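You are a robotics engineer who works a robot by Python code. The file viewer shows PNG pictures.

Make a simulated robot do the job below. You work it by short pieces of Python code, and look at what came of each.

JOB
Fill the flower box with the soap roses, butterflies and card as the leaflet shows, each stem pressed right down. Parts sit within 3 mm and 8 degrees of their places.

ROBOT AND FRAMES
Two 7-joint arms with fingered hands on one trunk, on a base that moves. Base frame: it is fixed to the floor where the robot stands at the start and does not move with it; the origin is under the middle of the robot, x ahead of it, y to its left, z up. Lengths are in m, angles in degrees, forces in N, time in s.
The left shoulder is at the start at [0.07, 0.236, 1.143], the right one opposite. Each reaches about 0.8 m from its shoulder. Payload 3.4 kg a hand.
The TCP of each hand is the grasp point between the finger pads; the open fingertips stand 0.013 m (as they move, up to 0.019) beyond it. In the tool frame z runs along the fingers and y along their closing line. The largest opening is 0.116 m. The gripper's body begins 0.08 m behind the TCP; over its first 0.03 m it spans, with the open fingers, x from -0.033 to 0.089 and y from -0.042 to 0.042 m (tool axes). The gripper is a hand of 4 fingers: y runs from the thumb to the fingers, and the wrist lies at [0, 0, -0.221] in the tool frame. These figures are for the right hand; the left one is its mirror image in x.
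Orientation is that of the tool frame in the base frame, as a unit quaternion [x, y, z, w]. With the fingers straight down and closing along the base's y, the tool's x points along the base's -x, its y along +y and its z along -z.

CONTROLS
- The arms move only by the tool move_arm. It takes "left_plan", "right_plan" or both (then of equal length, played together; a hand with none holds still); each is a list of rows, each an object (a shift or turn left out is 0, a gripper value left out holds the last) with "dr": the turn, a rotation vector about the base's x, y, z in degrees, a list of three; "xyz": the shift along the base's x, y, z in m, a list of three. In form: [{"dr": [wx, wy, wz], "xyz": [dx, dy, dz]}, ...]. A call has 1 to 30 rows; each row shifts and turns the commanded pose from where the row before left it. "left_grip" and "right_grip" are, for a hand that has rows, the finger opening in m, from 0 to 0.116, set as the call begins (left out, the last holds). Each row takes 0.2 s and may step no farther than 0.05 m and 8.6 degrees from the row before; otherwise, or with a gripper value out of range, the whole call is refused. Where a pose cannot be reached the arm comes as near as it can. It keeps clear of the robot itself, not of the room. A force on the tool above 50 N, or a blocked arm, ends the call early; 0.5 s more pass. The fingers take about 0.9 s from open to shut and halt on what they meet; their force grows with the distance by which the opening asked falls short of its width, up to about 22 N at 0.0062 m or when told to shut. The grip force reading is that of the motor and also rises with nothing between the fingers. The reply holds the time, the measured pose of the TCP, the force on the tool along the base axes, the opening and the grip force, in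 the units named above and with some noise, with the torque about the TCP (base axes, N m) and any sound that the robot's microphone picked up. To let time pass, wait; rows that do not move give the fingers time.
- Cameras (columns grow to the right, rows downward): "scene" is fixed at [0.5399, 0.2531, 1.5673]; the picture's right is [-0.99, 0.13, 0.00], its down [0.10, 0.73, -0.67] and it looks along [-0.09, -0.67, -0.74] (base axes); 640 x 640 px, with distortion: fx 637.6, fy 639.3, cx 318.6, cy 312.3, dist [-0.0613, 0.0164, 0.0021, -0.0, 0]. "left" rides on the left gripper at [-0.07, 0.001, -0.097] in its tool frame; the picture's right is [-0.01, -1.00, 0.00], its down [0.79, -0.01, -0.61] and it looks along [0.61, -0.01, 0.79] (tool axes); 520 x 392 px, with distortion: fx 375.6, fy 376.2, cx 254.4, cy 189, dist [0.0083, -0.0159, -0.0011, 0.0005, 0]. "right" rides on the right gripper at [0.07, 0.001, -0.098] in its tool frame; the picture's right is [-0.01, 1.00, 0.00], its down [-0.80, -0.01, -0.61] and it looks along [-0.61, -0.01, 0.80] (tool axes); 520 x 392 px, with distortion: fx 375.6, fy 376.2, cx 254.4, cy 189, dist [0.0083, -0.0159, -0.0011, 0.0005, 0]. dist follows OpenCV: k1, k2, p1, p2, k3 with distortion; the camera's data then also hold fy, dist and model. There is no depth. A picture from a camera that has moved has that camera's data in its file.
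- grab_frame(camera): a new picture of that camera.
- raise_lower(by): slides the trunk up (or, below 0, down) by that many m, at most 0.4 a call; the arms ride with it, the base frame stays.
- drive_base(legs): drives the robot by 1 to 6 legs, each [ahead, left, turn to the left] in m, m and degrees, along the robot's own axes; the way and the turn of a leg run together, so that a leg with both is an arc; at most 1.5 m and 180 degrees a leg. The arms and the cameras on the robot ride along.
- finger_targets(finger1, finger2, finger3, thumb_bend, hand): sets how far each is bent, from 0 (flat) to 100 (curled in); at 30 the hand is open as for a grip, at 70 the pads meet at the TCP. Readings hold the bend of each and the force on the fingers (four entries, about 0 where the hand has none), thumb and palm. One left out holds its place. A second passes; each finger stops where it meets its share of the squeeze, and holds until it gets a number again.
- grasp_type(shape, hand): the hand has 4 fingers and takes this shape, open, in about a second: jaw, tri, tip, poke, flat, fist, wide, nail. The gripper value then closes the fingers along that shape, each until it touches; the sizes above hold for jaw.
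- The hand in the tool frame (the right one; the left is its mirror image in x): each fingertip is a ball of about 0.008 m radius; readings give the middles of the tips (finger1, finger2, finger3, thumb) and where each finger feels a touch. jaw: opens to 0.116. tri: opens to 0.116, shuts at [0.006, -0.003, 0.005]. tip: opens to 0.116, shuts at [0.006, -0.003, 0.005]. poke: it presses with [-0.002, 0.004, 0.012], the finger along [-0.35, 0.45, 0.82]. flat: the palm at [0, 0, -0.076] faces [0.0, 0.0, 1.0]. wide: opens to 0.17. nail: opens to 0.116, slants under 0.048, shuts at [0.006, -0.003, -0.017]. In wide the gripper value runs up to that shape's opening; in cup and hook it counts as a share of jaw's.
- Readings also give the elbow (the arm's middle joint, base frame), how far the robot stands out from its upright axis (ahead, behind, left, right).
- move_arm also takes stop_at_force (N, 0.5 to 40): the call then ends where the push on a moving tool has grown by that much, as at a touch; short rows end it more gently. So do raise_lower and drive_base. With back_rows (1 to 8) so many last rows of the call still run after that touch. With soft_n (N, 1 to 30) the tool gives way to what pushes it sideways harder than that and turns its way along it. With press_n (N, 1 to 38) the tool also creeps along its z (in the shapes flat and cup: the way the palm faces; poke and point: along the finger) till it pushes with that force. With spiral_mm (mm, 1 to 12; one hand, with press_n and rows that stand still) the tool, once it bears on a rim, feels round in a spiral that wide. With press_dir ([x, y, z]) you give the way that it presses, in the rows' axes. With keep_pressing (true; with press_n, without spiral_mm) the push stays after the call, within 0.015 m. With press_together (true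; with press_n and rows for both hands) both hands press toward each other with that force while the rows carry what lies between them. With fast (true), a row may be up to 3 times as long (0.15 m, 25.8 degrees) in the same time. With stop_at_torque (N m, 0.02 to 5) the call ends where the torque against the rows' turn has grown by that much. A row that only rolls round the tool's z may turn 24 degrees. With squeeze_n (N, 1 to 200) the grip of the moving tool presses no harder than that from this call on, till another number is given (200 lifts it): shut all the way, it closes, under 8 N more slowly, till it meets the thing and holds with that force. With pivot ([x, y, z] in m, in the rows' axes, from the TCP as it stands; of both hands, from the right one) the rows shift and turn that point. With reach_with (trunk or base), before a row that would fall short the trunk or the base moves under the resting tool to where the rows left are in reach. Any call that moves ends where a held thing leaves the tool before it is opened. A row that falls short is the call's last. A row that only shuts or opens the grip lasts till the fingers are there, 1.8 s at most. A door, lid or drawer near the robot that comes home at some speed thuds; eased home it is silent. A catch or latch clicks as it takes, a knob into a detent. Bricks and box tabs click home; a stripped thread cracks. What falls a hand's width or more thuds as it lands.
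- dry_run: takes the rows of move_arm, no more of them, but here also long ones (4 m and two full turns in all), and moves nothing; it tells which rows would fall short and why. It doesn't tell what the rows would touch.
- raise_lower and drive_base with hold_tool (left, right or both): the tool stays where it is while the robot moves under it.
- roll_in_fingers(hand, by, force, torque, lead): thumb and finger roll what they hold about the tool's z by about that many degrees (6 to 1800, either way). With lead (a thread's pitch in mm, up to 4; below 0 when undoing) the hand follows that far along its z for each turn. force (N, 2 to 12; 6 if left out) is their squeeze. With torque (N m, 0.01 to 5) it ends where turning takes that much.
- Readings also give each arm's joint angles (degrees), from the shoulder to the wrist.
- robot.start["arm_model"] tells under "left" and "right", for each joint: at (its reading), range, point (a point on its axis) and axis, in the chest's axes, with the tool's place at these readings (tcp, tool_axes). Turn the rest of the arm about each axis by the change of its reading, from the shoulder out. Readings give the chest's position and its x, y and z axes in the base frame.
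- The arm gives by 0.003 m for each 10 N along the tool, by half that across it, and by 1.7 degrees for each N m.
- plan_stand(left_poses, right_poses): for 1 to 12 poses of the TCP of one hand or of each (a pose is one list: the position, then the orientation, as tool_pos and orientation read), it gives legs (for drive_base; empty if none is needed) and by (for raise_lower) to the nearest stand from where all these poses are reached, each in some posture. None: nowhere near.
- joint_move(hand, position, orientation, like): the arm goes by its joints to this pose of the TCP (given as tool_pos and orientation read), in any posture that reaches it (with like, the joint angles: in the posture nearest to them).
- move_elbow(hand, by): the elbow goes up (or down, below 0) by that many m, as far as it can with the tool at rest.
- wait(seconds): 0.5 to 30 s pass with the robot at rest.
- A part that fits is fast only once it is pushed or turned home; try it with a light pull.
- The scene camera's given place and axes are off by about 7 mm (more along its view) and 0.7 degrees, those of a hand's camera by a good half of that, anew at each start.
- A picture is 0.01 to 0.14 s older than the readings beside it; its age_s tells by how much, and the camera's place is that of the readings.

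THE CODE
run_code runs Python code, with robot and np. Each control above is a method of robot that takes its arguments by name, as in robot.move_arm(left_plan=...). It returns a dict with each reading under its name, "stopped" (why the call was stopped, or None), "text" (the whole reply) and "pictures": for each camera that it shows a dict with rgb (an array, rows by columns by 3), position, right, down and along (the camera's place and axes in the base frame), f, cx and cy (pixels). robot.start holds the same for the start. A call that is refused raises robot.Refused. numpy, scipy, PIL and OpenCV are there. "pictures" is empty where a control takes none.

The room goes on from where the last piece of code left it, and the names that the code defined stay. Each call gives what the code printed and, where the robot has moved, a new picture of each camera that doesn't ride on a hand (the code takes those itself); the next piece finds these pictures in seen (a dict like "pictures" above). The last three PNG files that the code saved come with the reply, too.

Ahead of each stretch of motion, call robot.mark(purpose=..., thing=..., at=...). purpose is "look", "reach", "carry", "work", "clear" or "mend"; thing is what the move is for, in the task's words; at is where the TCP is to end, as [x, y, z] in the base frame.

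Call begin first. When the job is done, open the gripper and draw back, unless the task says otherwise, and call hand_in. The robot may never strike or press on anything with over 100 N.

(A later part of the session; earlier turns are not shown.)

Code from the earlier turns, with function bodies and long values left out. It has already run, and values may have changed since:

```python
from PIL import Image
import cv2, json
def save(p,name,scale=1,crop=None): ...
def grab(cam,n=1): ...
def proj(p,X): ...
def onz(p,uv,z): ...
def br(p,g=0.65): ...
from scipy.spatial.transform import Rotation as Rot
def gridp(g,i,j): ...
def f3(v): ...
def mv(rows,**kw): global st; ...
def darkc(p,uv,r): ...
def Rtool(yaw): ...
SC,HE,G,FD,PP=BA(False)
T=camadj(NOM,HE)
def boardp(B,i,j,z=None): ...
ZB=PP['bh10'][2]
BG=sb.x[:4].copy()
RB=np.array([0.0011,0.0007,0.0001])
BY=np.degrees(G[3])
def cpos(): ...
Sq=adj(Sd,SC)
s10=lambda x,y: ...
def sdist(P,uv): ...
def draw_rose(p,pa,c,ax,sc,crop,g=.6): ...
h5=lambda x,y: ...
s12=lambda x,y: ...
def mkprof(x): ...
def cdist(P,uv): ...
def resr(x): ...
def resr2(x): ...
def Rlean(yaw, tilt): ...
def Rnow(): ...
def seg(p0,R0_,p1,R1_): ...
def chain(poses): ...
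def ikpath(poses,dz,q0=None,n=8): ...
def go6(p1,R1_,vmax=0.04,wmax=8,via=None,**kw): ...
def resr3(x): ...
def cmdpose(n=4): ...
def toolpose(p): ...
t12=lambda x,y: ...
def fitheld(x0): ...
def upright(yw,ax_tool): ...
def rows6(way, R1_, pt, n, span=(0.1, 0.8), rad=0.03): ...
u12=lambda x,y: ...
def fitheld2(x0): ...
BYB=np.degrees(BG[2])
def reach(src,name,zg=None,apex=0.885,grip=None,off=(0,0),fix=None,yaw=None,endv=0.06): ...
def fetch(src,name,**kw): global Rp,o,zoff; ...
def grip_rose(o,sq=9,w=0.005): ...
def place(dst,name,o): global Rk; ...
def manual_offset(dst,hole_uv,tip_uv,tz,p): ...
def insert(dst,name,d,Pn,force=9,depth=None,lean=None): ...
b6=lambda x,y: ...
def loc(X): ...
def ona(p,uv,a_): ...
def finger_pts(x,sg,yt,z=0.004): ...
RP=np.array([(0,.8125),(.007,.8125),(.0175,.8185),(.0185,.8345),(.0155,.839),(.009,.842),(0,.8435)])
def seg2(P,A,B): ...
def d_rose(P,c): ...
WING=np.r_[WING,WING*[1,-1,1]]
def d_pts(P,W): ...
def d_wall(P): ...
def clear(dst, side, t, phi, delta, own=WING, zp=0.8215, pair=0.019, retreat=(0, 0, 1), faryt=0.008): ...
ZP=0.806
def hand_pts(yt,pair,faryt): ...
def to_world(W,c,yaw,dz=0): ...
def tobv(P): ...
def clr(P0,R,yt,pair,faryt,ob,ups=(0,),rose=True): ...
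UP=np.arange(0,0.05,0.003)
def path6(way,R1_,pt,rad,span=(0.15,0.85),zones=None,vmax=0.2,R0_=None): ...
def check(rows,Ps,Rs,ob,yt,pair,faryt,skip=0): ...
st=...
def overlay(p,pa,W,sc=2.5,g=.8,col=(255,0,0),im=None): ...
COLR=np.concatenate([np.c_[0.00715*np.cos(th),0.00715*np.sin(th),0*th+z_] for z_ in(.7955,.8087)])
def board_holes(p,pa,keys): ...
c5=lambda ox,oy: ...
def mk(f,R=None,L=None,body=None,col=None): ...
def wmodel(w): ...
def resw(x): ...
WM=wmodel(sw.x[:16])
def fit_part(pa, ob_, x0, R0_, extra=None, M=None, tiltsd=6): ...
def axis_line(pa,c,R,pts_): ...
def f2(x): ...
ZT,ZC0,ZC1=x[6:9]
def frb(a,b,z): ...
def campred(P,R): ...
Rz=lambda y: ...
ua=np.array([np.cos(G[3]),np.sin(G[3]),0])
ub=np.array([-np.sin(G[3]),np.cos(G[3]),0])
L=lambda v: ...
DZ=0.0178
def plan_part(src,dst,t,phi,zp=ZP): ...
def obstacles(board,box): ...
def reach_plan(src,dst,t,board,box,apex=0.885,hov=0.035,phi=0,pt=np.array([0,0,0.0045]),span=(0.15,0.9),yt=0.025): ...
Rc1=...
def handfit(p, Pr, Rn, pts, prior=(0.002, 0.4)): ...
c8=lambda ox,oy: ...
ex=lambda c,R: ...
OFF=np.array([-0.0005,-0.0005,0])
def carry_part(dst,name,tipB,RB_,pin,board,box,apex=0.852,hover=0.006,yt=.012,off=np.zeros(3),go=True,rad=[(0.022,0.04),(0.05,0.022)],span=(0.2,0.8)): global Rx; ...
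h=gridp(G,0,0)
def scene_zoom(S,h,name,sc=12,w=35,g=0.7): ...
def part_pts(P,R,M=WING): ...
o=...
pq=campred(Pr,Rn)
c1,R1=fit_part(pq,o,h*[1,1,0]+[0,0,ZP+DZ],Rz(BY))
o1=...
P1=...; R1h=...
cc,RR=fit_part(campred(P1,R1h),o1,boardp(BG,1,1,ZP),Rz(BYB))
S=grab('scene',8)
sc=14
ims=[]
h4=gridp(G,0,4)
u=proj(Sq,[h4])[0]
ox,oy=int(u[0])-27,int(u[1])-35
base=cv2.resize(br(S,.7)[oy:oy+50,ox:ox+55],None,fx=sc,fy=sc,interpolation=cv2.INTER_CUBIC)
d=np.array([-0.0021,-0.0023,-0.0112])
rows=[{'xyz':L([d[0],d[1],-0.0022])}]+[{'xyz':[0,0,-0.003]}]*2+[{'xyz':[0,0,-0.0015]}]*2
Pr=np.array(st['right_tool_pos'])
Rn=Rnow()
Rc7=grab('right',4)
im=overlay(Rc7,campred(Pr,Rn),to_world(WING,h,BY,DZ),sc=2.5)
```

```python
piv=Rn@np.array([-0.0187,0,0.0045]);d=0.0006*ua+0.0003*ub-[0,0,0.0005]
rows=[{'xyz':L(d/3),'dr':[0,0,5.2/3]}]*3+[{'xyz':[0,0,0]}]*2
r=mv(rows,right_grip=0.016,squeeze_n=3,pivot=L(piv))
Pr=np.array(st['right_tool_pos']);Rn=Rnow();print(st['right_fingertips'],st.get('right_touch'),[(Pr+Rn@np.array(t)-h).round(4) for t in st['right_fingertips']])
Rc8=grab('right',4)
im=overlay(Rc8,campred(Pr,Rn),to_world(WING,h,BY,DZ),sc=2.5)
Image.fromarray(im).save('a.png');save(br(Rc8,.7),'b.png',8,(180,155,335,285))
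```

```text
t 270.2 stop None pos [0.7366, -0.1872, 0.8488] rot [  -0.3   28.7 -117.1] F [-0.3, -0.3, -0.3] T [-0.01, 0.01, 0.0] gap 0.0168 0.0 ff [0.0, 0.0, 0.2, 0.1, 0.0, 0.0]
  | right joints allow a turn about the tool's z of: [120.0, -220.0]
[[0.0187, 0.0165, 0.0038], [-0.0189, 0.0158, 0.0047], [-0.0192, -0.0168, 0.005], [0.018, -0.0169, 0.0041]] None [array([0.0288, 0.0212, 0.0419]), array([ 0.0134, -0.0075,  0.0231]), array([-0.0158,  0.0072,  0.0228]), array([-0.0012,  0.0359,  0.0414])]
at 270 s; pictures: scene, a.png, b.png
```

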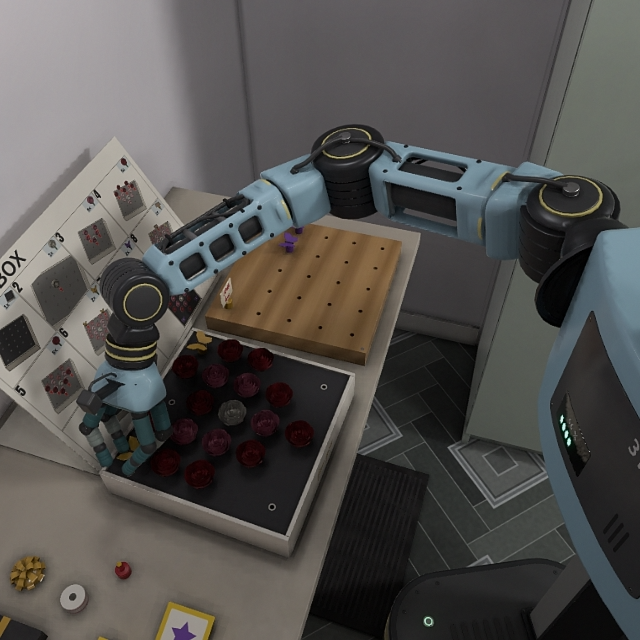

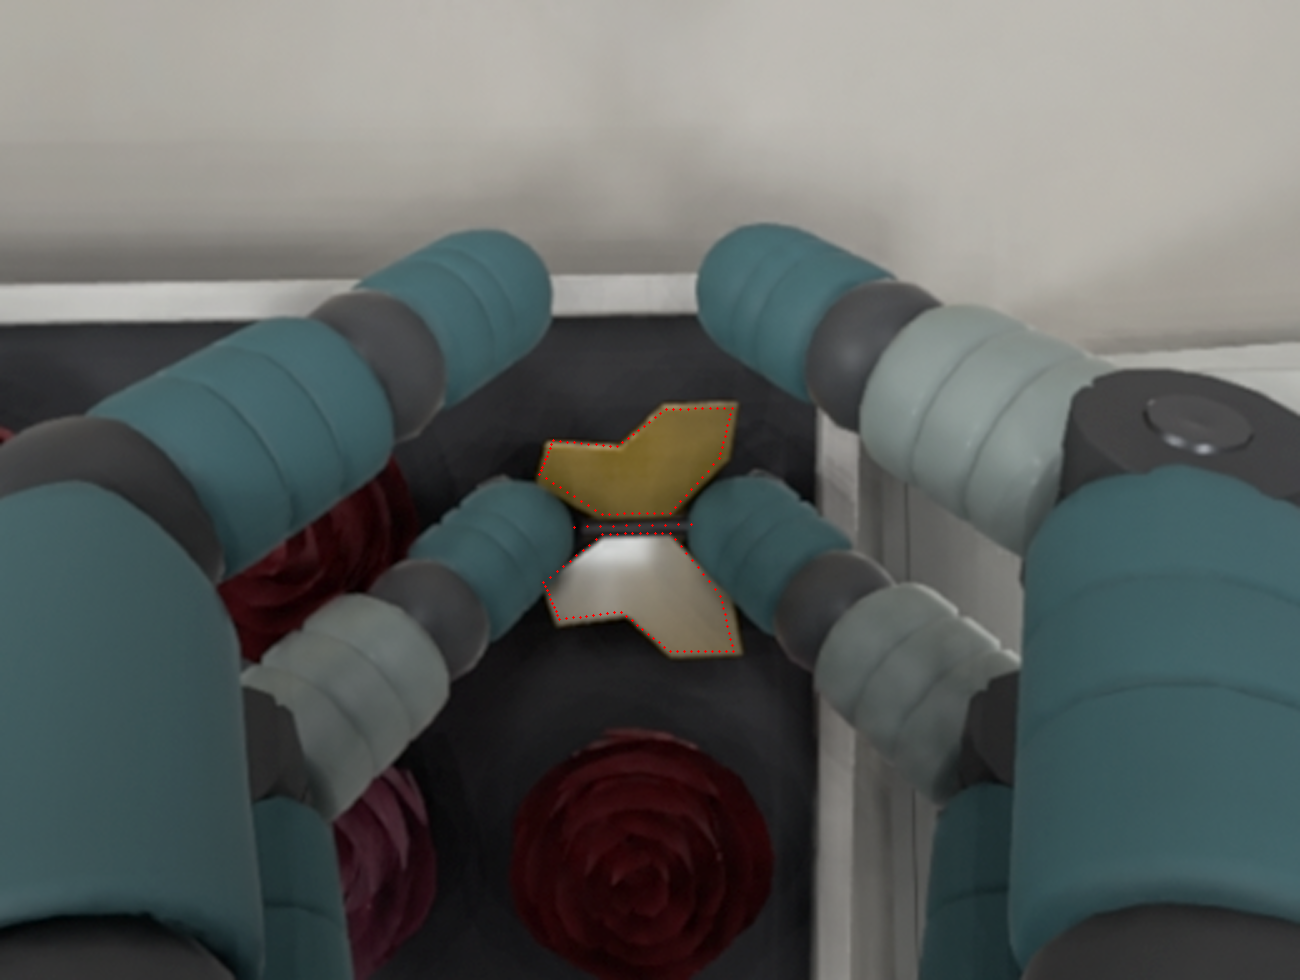

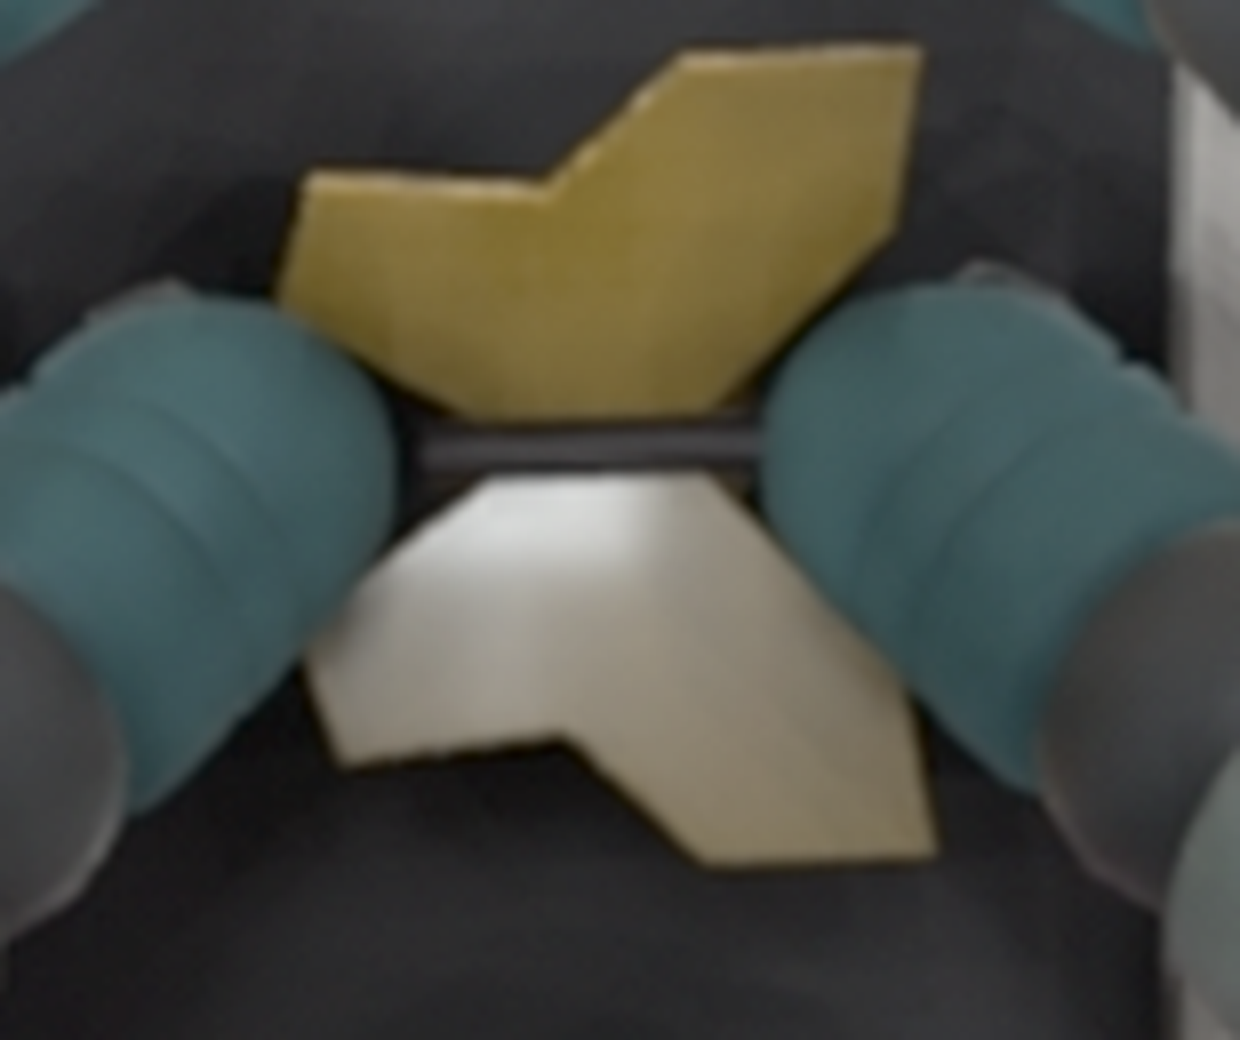

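```python
robot.mark(purpose='work',thing='yellow butterfly',at=f3(Pr-[0,0,0.003]))
rows=[{'xyz':[0,0,0]}]*2+[{'xyz':[0,0,-0.001]}]*6
r=mv(rows,right_grip=0.009,squeeze_n=9,stop_at_force=6)
Pr=np.array(st['right_tool_pos']);Rn=Rnow();print(st['right_fingertips'],st.get('right_touch'),[(Pr+Rn@np.array(t)-h).round(4) for t in st['right_fingertips']])
Rc9=grab('right',4)
im=overlay(Rc9,campred(Pr,Rn),to_world(WING,h,BY,DZ),sc=2.5)
Image.fromarray(im).save('a.png')
```

```text
t 272.8 stop stopped in row 6 (right hand): the force on the tool changed by as much as was asked; the commanded pose now lies on the row's line, as far along as the tool got pos [0.7377, -0.1868, 0.8507] rot [  -0.3   28.7 -117. ] F [0.9, 0.2, 3.2] T [-0.05, 0.03, 0.02] gap 0.0085 0.0 ff [0.0, 0.4, 4.3, 0.0, 0.0, 0.0]
  | right joints allow a turn about the tool's z of: [120.0, -220.0] / heard: snap / stopped in row 6 (right hand): the force on the tool changed by as much as was asked; the commanded pose now lies on the row's line, as far along as the tool got
[[0.0191, 0.012, 0.0049], [-0.0187, 0.0143, 0.005], [-0.0186, -0.0127, 0.0048], [0.0186, -0.0127, 0.0056]] [None, [-0.0248, 0.0086, 0.0042], [-0.022, -0.0099, 0.008], None] [array([0.0263, 0.0244, 0.043 ]), array([ 0.0133, -0.0061,  0.0248]), array([-0.0108,  0.0061,  0.0251]), array([0.0042, 0.0355, 0.0423])]
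at 273 s; pictures: scene, a.png
```

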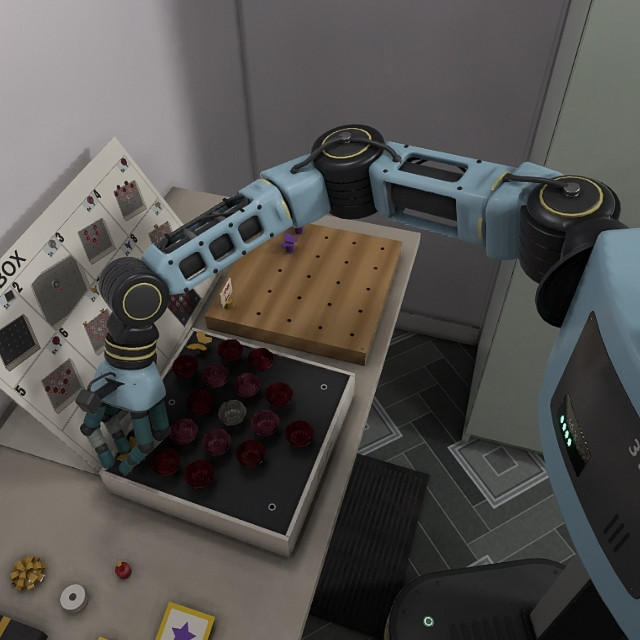

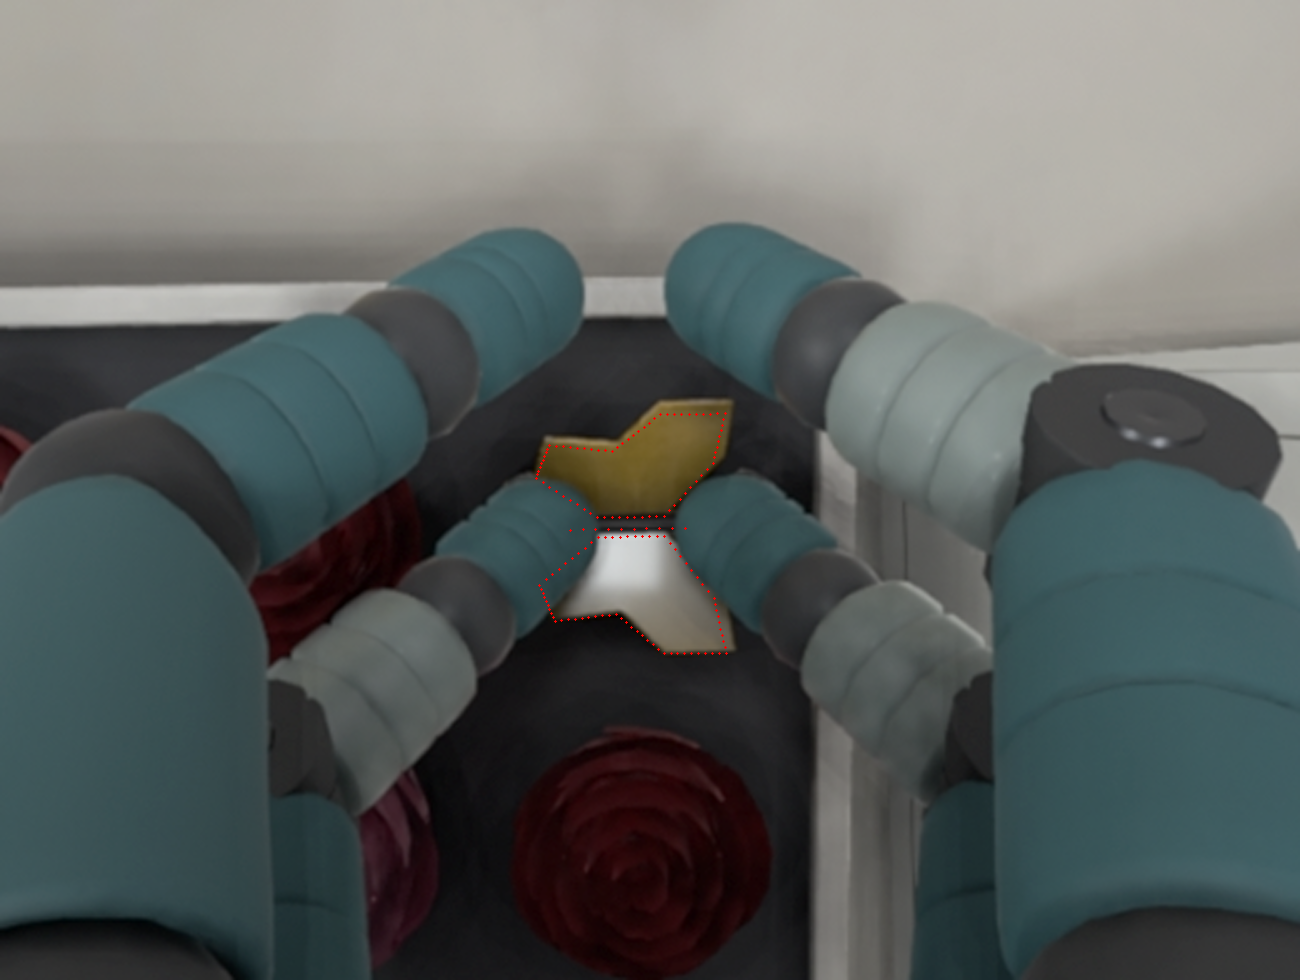

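```python
BOX=[(0,4),(0,0)]
for t in (20,25,30):
    for src,dst,brd in (((1,4),(4,4),[(0,0),(1,3),(1,4)]),((1,3),(4,0),[(0,0),(1,3)])):
        Rb,pb,Rx_,px,pin_=plan_part(src,dst,t,0)
        print(t,src,pb,px,'board',clr(pb,Rb,0.025,pin_[0],0.025,obstacles(brd,BOX),UP),clr(pb,Rb,0.012,pin_[0],0.006,obstacles(brd,BOX)),'box',clr(px,Rx_,0.012,pin_[0],0.006,{}),clr(px,Rx_,0.025,pin_[0],0.025,obstacles([],[dst]),UP))
        rr=chain([(pb+[0,0,0.06],Rb),(pb,Rb),(pb+[0,0,0.09],Rb),(px+[0,0,0.075],Rx_),(px,Rx_)])
        print('   ',robot.dry_run(right_plan=rr)['text'].split('\n')[0])
```

```text
20 (1, 4) [ 0.4583 -0.6672  0.8167] [ 0.4594 -0.2999  0.8345] board {'b14': 5.8} {'b14': -1.3} box {'wall': 10.3} {'x44': 5.8, 'wall': 0.8}
    every row is in reach
20 (1, 3) [ 0.4801 -0.619   0.8167] [ 0.5485 -0.1251  0.8345] board {'b13': 5.8} {'b13': -1.3} box {'wall': 10.3} {'x40': 5.8, 'rose': 1.5, 'wall': 0.8}
    every row is in reach
25 (1, 4) [ 0.4587 -0.6663  0.8181] [ 0.4599 -0.299   0.8359] board {'b14': 5.7} {'b14': -1.7} box {'wall': 10.2} {'x44': 5.7, 'wall': 0.7}
    every row is in reach
25 (1, 3) [ 0.4805 -0.6181  0.8181] [ 0.549  -0.1242  0.8359] board {'b13': 5.7} {'b13': -1.7} box {'wall': 10.2} {'x40': 5.7, 'rose': 3.4, 'wall': 0.7}
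    every row is in reach
30 (1, 4) [ 0.4592 -0.6653  0.8194] [ 0.4604 -0.298   0.8372] board {'b14': 5.7} {'b14': -2.1} box {'rose': 11.7, 'wall': 10.0} {'x44': 5.7, 'rose': 11.5, 'wall': 0.7}
    every row is in reach
30 (1, 3) [ 0.481  -0.6171  0.8194] [ 0.5495 -0.1232  0.8372] board {'b13': 5.7} {'b13': -2.1} box {'wall': 10.0} {'x40': 5.7, 'rose': 5.7, 'wall': 0.7}
    every row is in reach
at 273 s; pictures: scene
```

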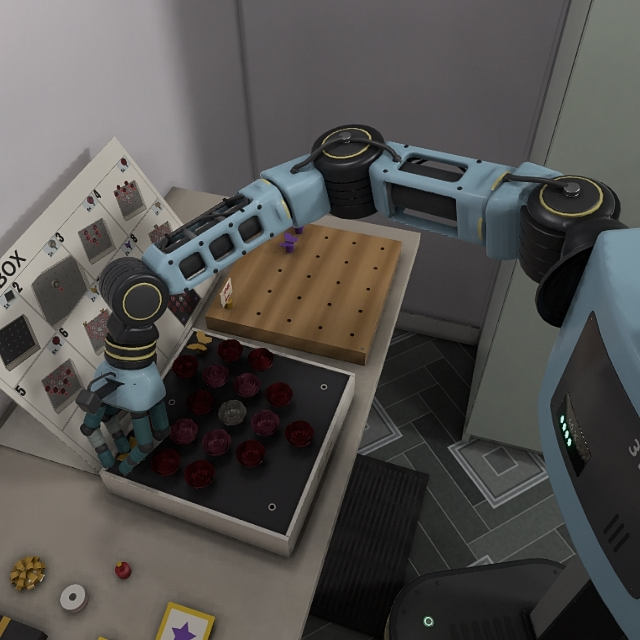

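```python
rows,Ps,Rs,pl,ok=reach_plan((1,4),(4,4),25,[(0,0),(1,3),(1,4)],BOX,yt=0.020,apex=0.885,hov=0.035,span=(0.2,0.85))
Rb,pb,Rx_,px,pin=pl
if ok:
    robot.mark(purpose='reach',thing='purple butterfly',at=f3(pb))
    mv(rows,right_grip=0.024)
    Rd1=grab('right',4);Pr=np.array(st['right_tool_pos']);Rn=Rnow();pq=campred(Pr,Rn)
    print(Pr,cpos(),st['right_joint angles'],st['right_elbow'])
    im=overlay(Rd1,pq,np.vstack([to_world(np.vstack([WING,COLR]),boardp(BG,1,4),BYB)]),sc=2.5)
    im=overlay(Rd1,pq,np.array([boardp(BG,i,j) for i in range(5) for j in range(3,5)]),im=im,col=(0,255,0))
    Image.fromarray(im).save('a.png')
```

```text
20 rows {} every row is in reach
t 277.0 stop None pos [0.4598, -0.6655, 0.8544] rot [   0.4  -25.1 -114.6] F [0.4, 0.8, -0.7] T [-0.01, 0.01, 0.0] gap 0.0233 0.0 ff [0.0, 0.0, 0.0, 0.0, 0.0, 0.1]
  | right joints allow a turn about the tool's z of: [150.0, -190.0]
[ 0.4598 -0.6655  0.8544] [ 0.4591 -0.6661  0.8535] [73.4, 96.8, -88.7, 85.6, 68.5, -81.3, 17.9] [0.2133, -0.4913, 1.132]
at 277 s; pictures: scene, a.png
```

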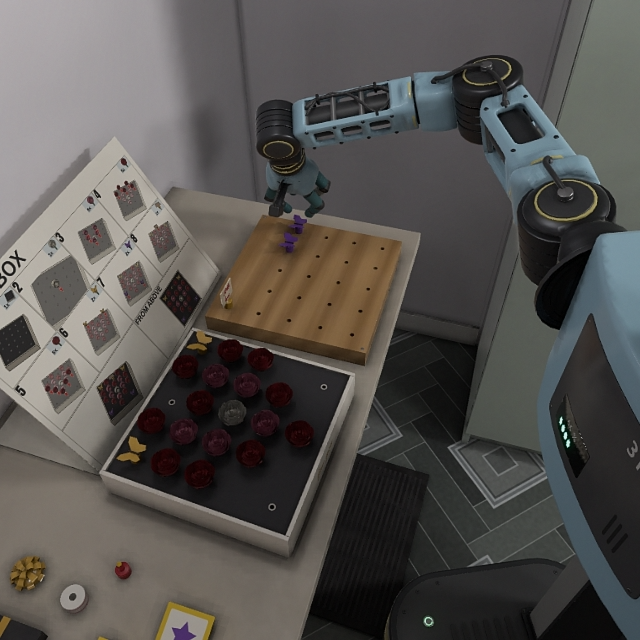

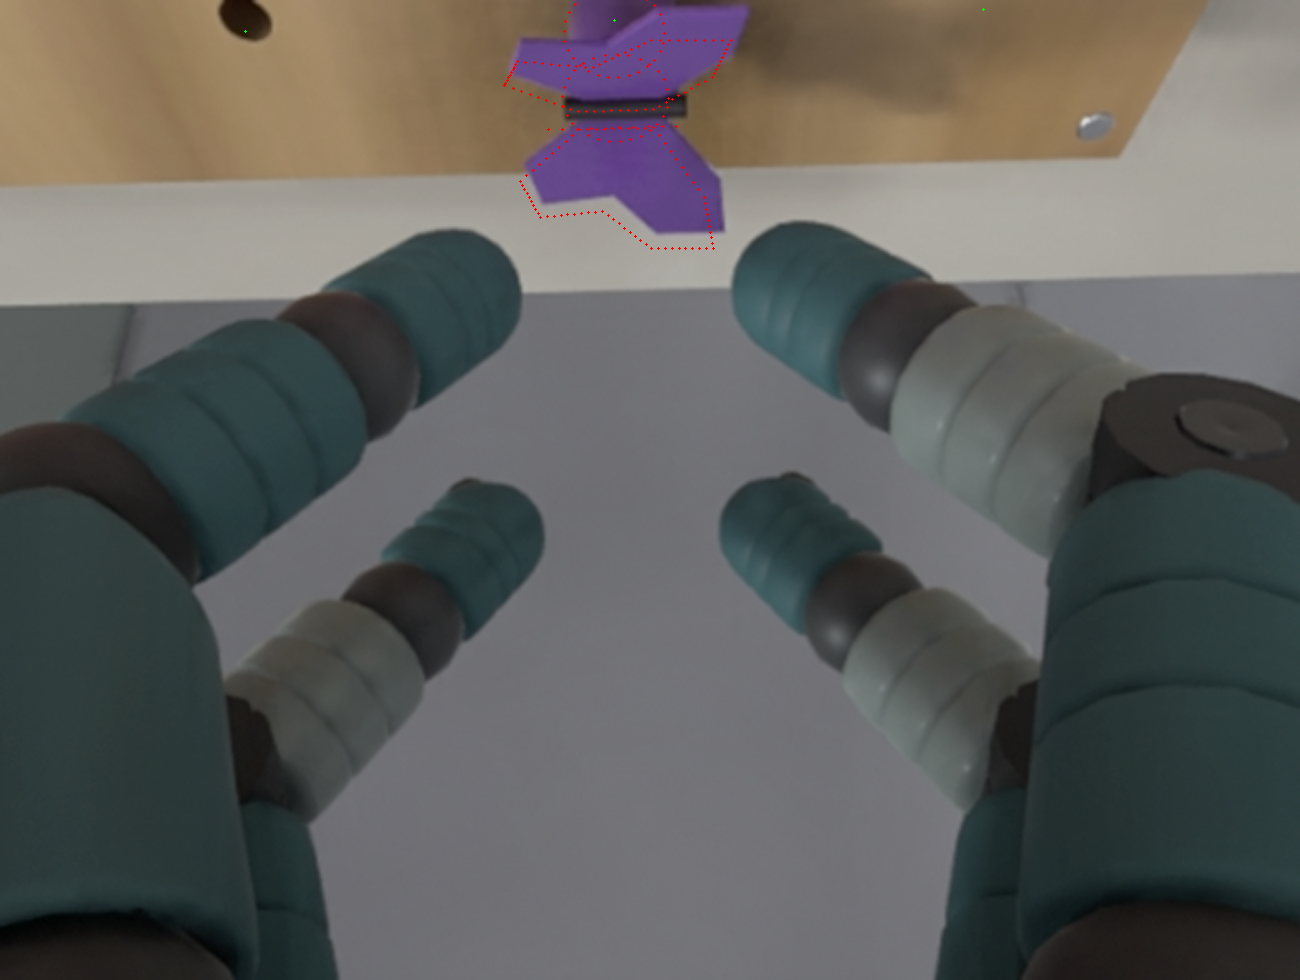

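```python
c25=lambda x,y:np.array([x/2.5-.5,y/2.5-.5])
o=mk(c25,L=[(510,72),(521,38),(606,42),(658,8),(749,6),(728,57)],R=[(525,163),(544,204),(615,196),(657,233),(725,231),(720,178)],body=[(565,109),(686,105)])
b0=boardp(BG,1,4,ZP)
c1,R1=fit_part(pq,o,b0,Rz(BYB),tiltsd=1.5,extra=lambda c,R:np.r_[(c[2]-ZP)/0.0005]);print(c1-b0,(c1-b0)@ua,(c1-b0)@ub)
c2,R2=fit_part(pq,o,b0,Rz(BYB),tiltsd=1.5);print(c2-b0,(c2-b0)@ua,(c2-b0)@ub)
hh=onz(pq,darkc(Rd1,c25(245,17),14),ZB);print(hh-boardp(BG,2,4))
```

```text
cost 21.7 pos [ 0.4666 -0.6518  0.8043] yaw,pitch,roll [-0.1  0.6 -1.2] sd [0.0003 0.0004 0.0005] [0.3 0.5 0.4]
[ 0.0016  0.0006 -0.0017] 0.0011287555702166276 0.0012258642595238127
cost 18.6 pos [ 0.4663 -0.6522  0.8037] yaw,pitch,roll [-0.1  0.7 -1.5] sd [0.0003 0.0005 0.0006] [0.3 0.5 0.5]
[ 0.0013  0.0001 -0.0023] 0.0011254666410033267 0.0006923217979297759
[0.0035 0.0038 0.    ]
at 277 s; pictures: none, as the robot has not moved
```

```python
tg=b0+0.0011*ua+0.0020*ub;pb2=tg-Rn@pin
d=pb2-(0.5*Pr+0.5*(cpos()+RB));print(d)
rows=[{'xyz':L([d[0],d[1],-0.005])}]+[{'xyz':[0,0,float((d[2]+0.005)/6)]}]*6
r=mv(rows,right_grip=0.034,stop_at_force=2.5)
Rd2=grab('right',4);Pr=np.array(st['right_tool_pos']);Rn=Rnow();pq=campred(Pr,Rn)
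print(Pr+Rn@pin-tg,cpos(),st['right_fingertips'])
im=overlay(Rd2,pq,to_world(np.vstack([WING,COLR]),b0+0.0011*ua+0.0028*ub,BYB),sc=2.5)
im=overlay(Rd2,pq,np.array([boardp(BG,i,j) for i in range(5) for j in range(3,5)]),im=im,col=(0,255,0))
Image.fromarray(im).save('a.png')
```

```text
[ 0.0005  0.0005 -0.0359]
t 278.9 stop None pos [0.4612, -0.6654, 0.8182] rot [   0.3  -24.9 -114.5] F [-0.3, -0.5, -0.5] T [0.01, 0.02, 0.0] gap 0.0333 0.1 ff [0.1, 0.0, 0.0, 0.0, 0.0, 0.0]
  | right joints allow a turn about the tool's z of: [150.0, -190.0]
[ 0.0007 -0.0004  0.0001] [ 0.46   -0.6653  0.8179] [[0.0188, 0.0245, 0.0052], [-0.019, 0.025, 0.0051], [-0.0198, -0.0248, 0.0055], [0.0182, -0.0251, 0.0054]]
at 279 s; pictures: scene, a.png
```

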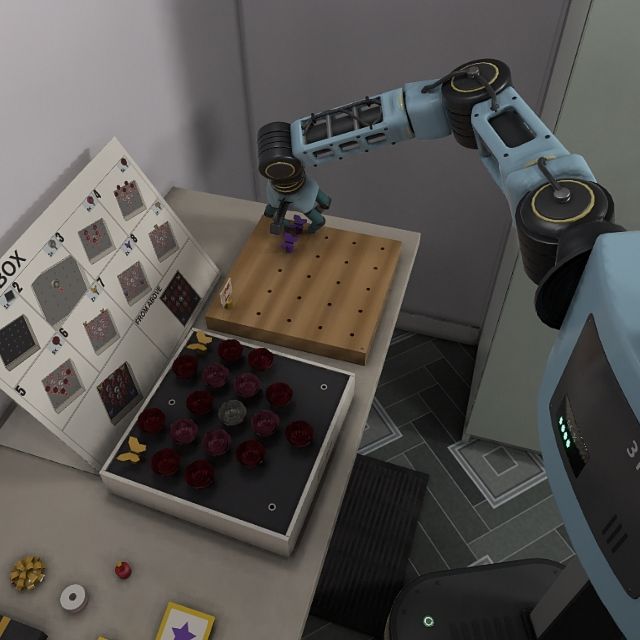

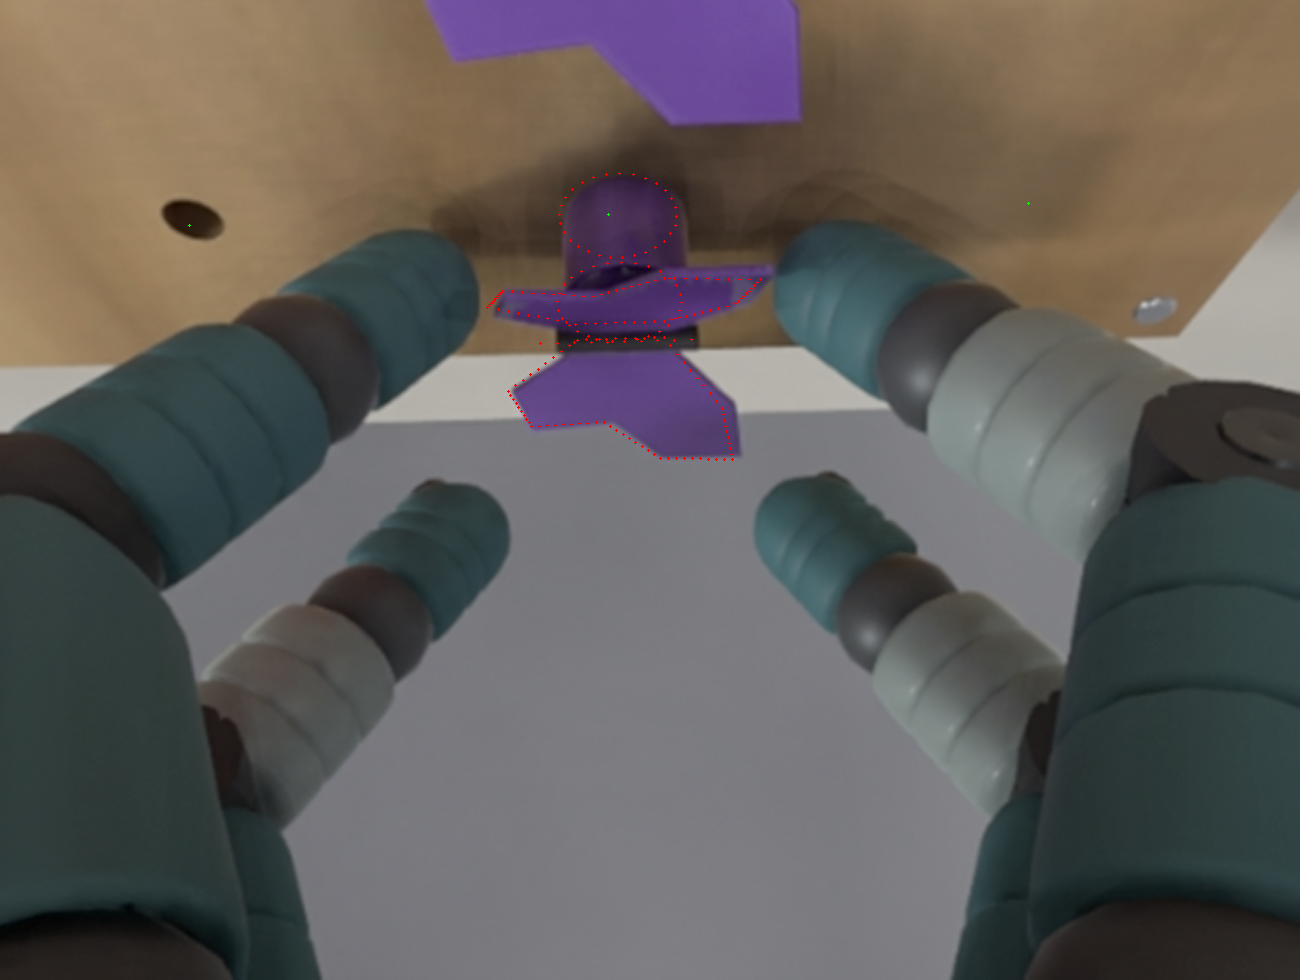

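```python
r=mv([{'xyz':[0,0,-0.0005]}]+[{'xyz':[0,0,0]}]*4,right_grip=0.0,squeeze_n=12)
Rd3=grab('right',4);Pr=np.array(st['right_tool_pos']);Rn=Rnow();pq=campred(Pr,Rn)
print(st['right_fingertips'],st.get('right_touch'))
im=overlay(Rd3,pq,to_world(np.vstack([WING,COLR]),b0+0.0011*ua+0.0028*ub,BYB),sc=2.5)
Image.fromarray(im).save('a.png');save(br(Rd3,.7),'b.png',8,(180,60,335,195))
```

```text
t 280.9 stop None pos [0.4611, -0.6654, 0.8181] rot [   0.3  -24.9 -114.5] F [0.0, -0.3, 0.1] T [0.01, 0.0, -0.01] gap 0.0078 11.4 ff [9.9, 0.0, 0.0, 0.1, 10.1, 0.0]
  | right joints allow a turn about the tool's z of: [150.0, -190.0]
[[0.0184, 0.0137, 0.004], [-0.0191, 0.006, 0.0042], [-0.0187, -0.0049, 0.0039], [0.0187, -0.0102, 0.0038]] [[0.0191, 0.0087, 0.0045], None, None, [0.0195, -0.0062, 0.0038]]
at 281 s; pictures: scene, a.png, b.png
```

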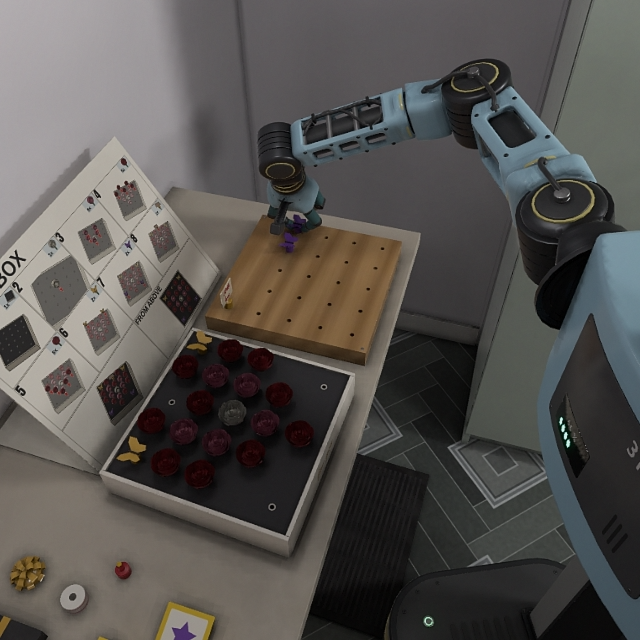

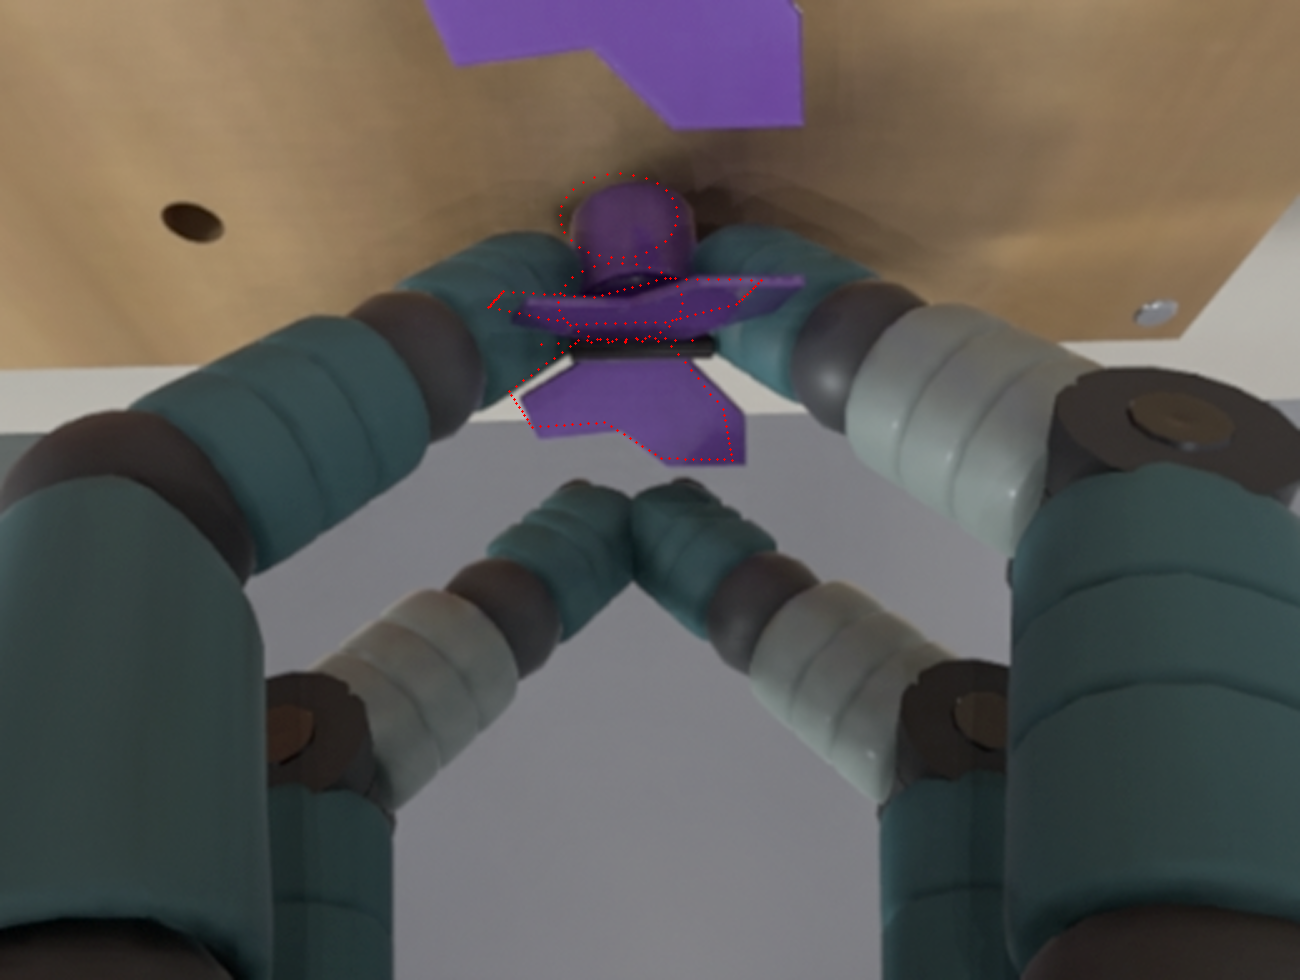

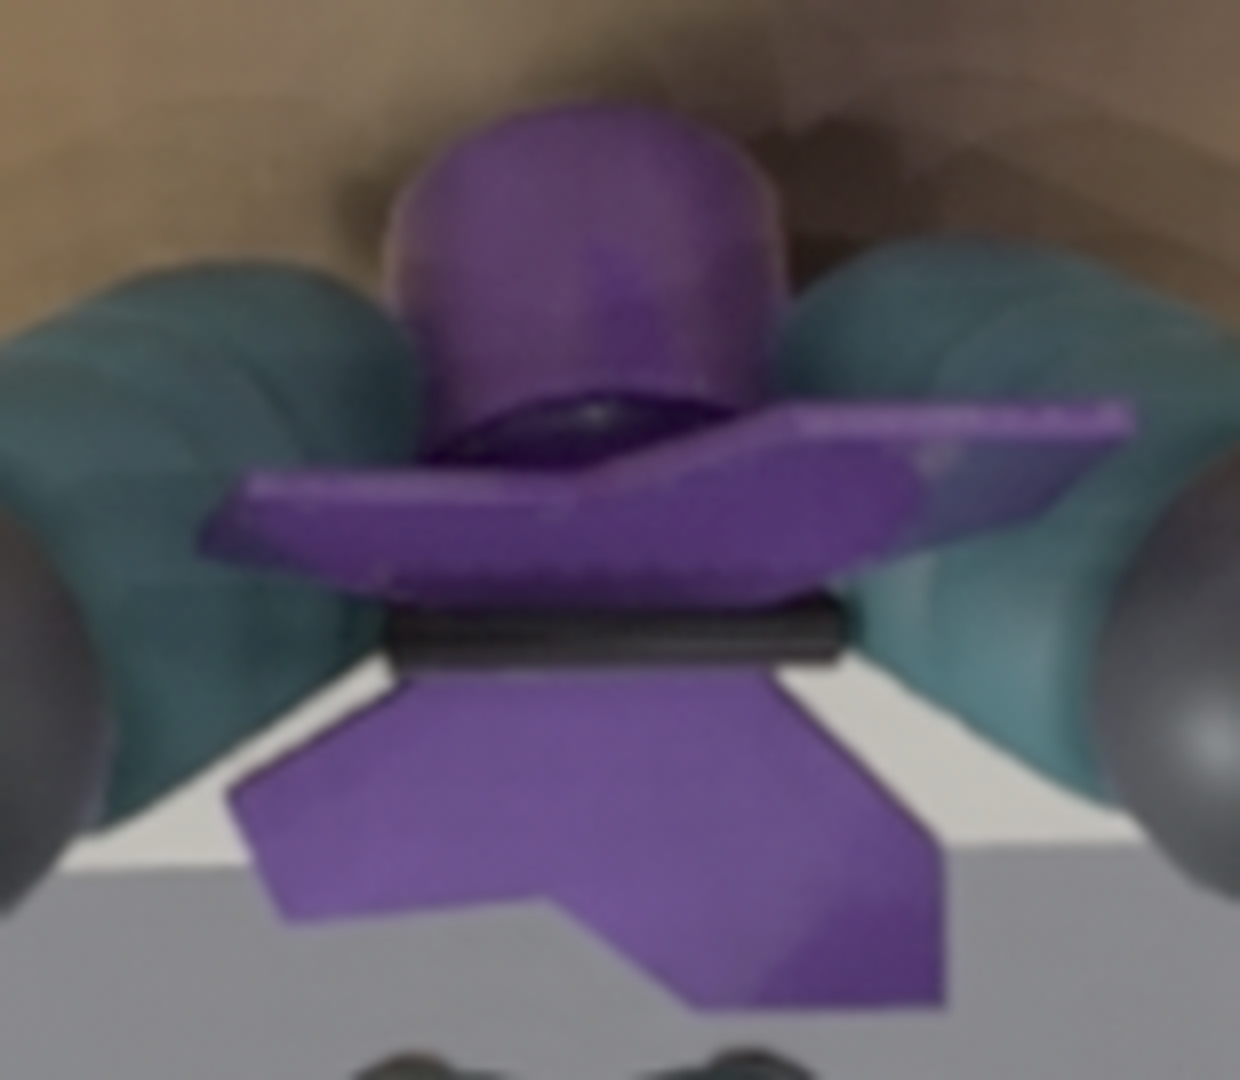

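```python
WM2={k:np.array([v[0]*0.98,v[1]*0.98,v[2]]) for k,v in WM.items()}
o=mk(c8(180,60),L=[(198,550),(248,490),(578,492),(795,420),(1133,418),(1040,515)],R=[(226,797),(285,922),(548,897),(694,1010),(947,1008),(943,848)],body=[(385,638),(848,632)])
def inhand(o,touch,Rn,x0=None,M=WM2):
    mid=np.mean([t for t in touch if t is not None],0);R0=Rn.T@Rz(BYB)
    ex=lambda c,R:(R.T@(mid-c))[:2]/0.001
    c,R=fit_part(T,o,mid,R0,extra=ex,M=M);print('pinch in part frame',R.T@(mid-c));return c,R
cB,RB_=inhand(o,st['right_touch'],Rn);tipB=cB+RB_@[0,0,ZT-ZP];print(cB,tipB,Pr+Rn@tipB-(boardp(BG,1,4,ZT)+0.0011*ua+0.002*ub))
im=overlay(Rd3,pq,part_pts(Pr,Rn,np.vstack([WING,COLR])),sc=5);Image.fromarray(im[200:1000,900:1700]).save('a.png')
carry_part((4,4),'purple butterfly',tipB,RB_,pin,[(0,0),(1,3)],BOX,apex=0.842,off=OFF,go=False,rad=[(0.012,0.04),(0.05,0.012)])
```

```text
cost 11.5 pos [0.0193 0.0013 0.0026] yaw,pitch,roll [-3.8  2.5 -0.6] sd [0.0002 0.0001 0.0004] [0.2 0.4 0.3]
pinch in part frame [ 0.0001 -0.0006 -0.0014]
[0.0193 0.0013 0.0026] [ 0.0369 -0.0007  0.0416] [0.0003 0.0004 0.0017]
[[ 0.067  0.067  0.067  0.067  0.067  0.064  0.053  0.036  0.018  0.    -0.017 -0.035 -0.053 -0.07  -0.086 -0.097 -0.098 -0.098]
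 [-0.424 -0.424 -0.424 -0.424 -0.424 -0.419 -0.397 -0.364 -0.329 -0.294 -0.259 -0.224 -0.189 -0.154 -0.122 -0.102 -0.099 -0.099]
 [ 0.764  0.772  0.786  0.801  0.824  0.838  0.842  0.842  0.842  0.842  0.842  0.842  0.842  0.842  0.841  0.836  0.826  0.818]]
18 rows {} every row is in reach
at 281 s; pictures: scene, a.png
```

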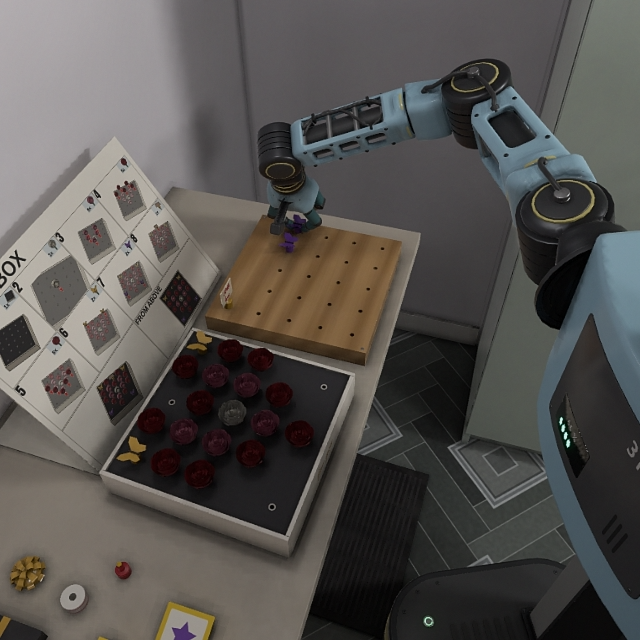

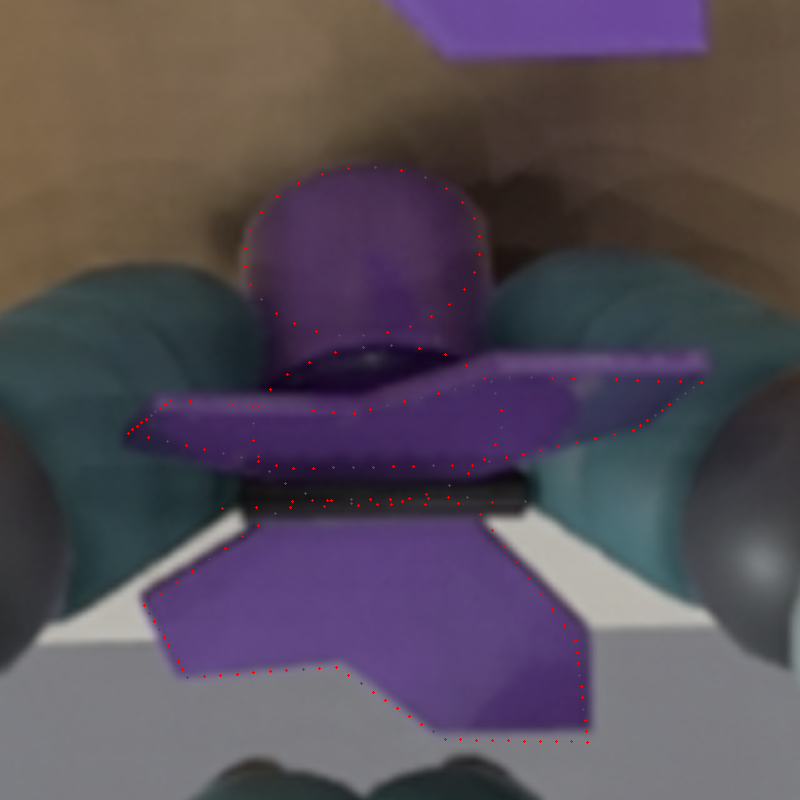

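```python
r=carry_part((4,4),'purple butterfly',tipB,RB_,pin,[(0,0),(1,3)],BOX,apex=0.842,off=OFF,hover=0.006,rad=[(0.012,0.04),(0.05,0.012)])
h=gridp(G,4,4)
Rd4=grab('right',4);S=grab('scene',6);Pr=np.array(st['right_tool_pos']);Rn=Rnow();pq=campred(Pr,Rn)
print('tip-hole',Pr+Rn@tipB-h,cpos()+Rn@tipB-h,st['right_joint angles'])
print(scene_zoom(S,h,'b.png'))
STEM=np.array([[0,0,z] for z in np.linspace(ZT,ZC0,8)])
im=overlay(Rd4,pq,part_pts(Pr,Rn,np.vstack([WING,COLR,STEM])),sc=2.5)
E=[frb(a,-w,0.8135) for w in (0.128,0.1335) for a in np.linspace(-w,0,25)]+[frb(-w,b,0.8135) for w in (0.128,0.1335) for b in np.linspace(-w,-0.06,15)]+[h]
Image.fromarray(overlay(Rd4,pq,np.array(E),im=im,col=(0,255,0))).save('a.png')
```

```text
[[ 0.067  0.067  0.067  0.067  0.067  0.064  0.053  0.036  0.018  0.    -0.017 -0.035 -0.053 -0.07  -0.086 -0.097 -0.098 -0.098]
 [-0.424 -0.424 -0.424 -0.424 -0.424 -0.419 -0.397 -0.364 -0.329 -0.294 -0.259 -0.224 -0.189 -0.154 -0.122 -0.102 -0.099 -0.099]
 [ 0.764  0.772  0.786  0.801  0.824  0.838  0.842  0.842  0.842  0.842  0.842  0.842  0.842  0.842  0.841  0.836  0.826  0.818]]
18 rows {} every row is in reach
t 284.9 stop None pos [0.4589, -0.2997, 0.8717] rot [   2.9  -24.4 -114.5] F [-0.4, -0.6, 0.0] T [0.01, -0.01, 0.0] gap 0.0076 12.9 ff [10.4, 0.1, 0.0, 0.1, 10.5, 0.1]
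  | right joints allow a turn about the tool's z of: [80.0, -260.0]
tip-hole [0.0002 0.0001 0.0061] [-0.0003 -0.0005  0.0062] [71.9, 72.2, -86.0, 135.0, 72.4, -108.7, 86.3]
(288, 341)
at 285 s; pictures: scene, b.png, a.png
```

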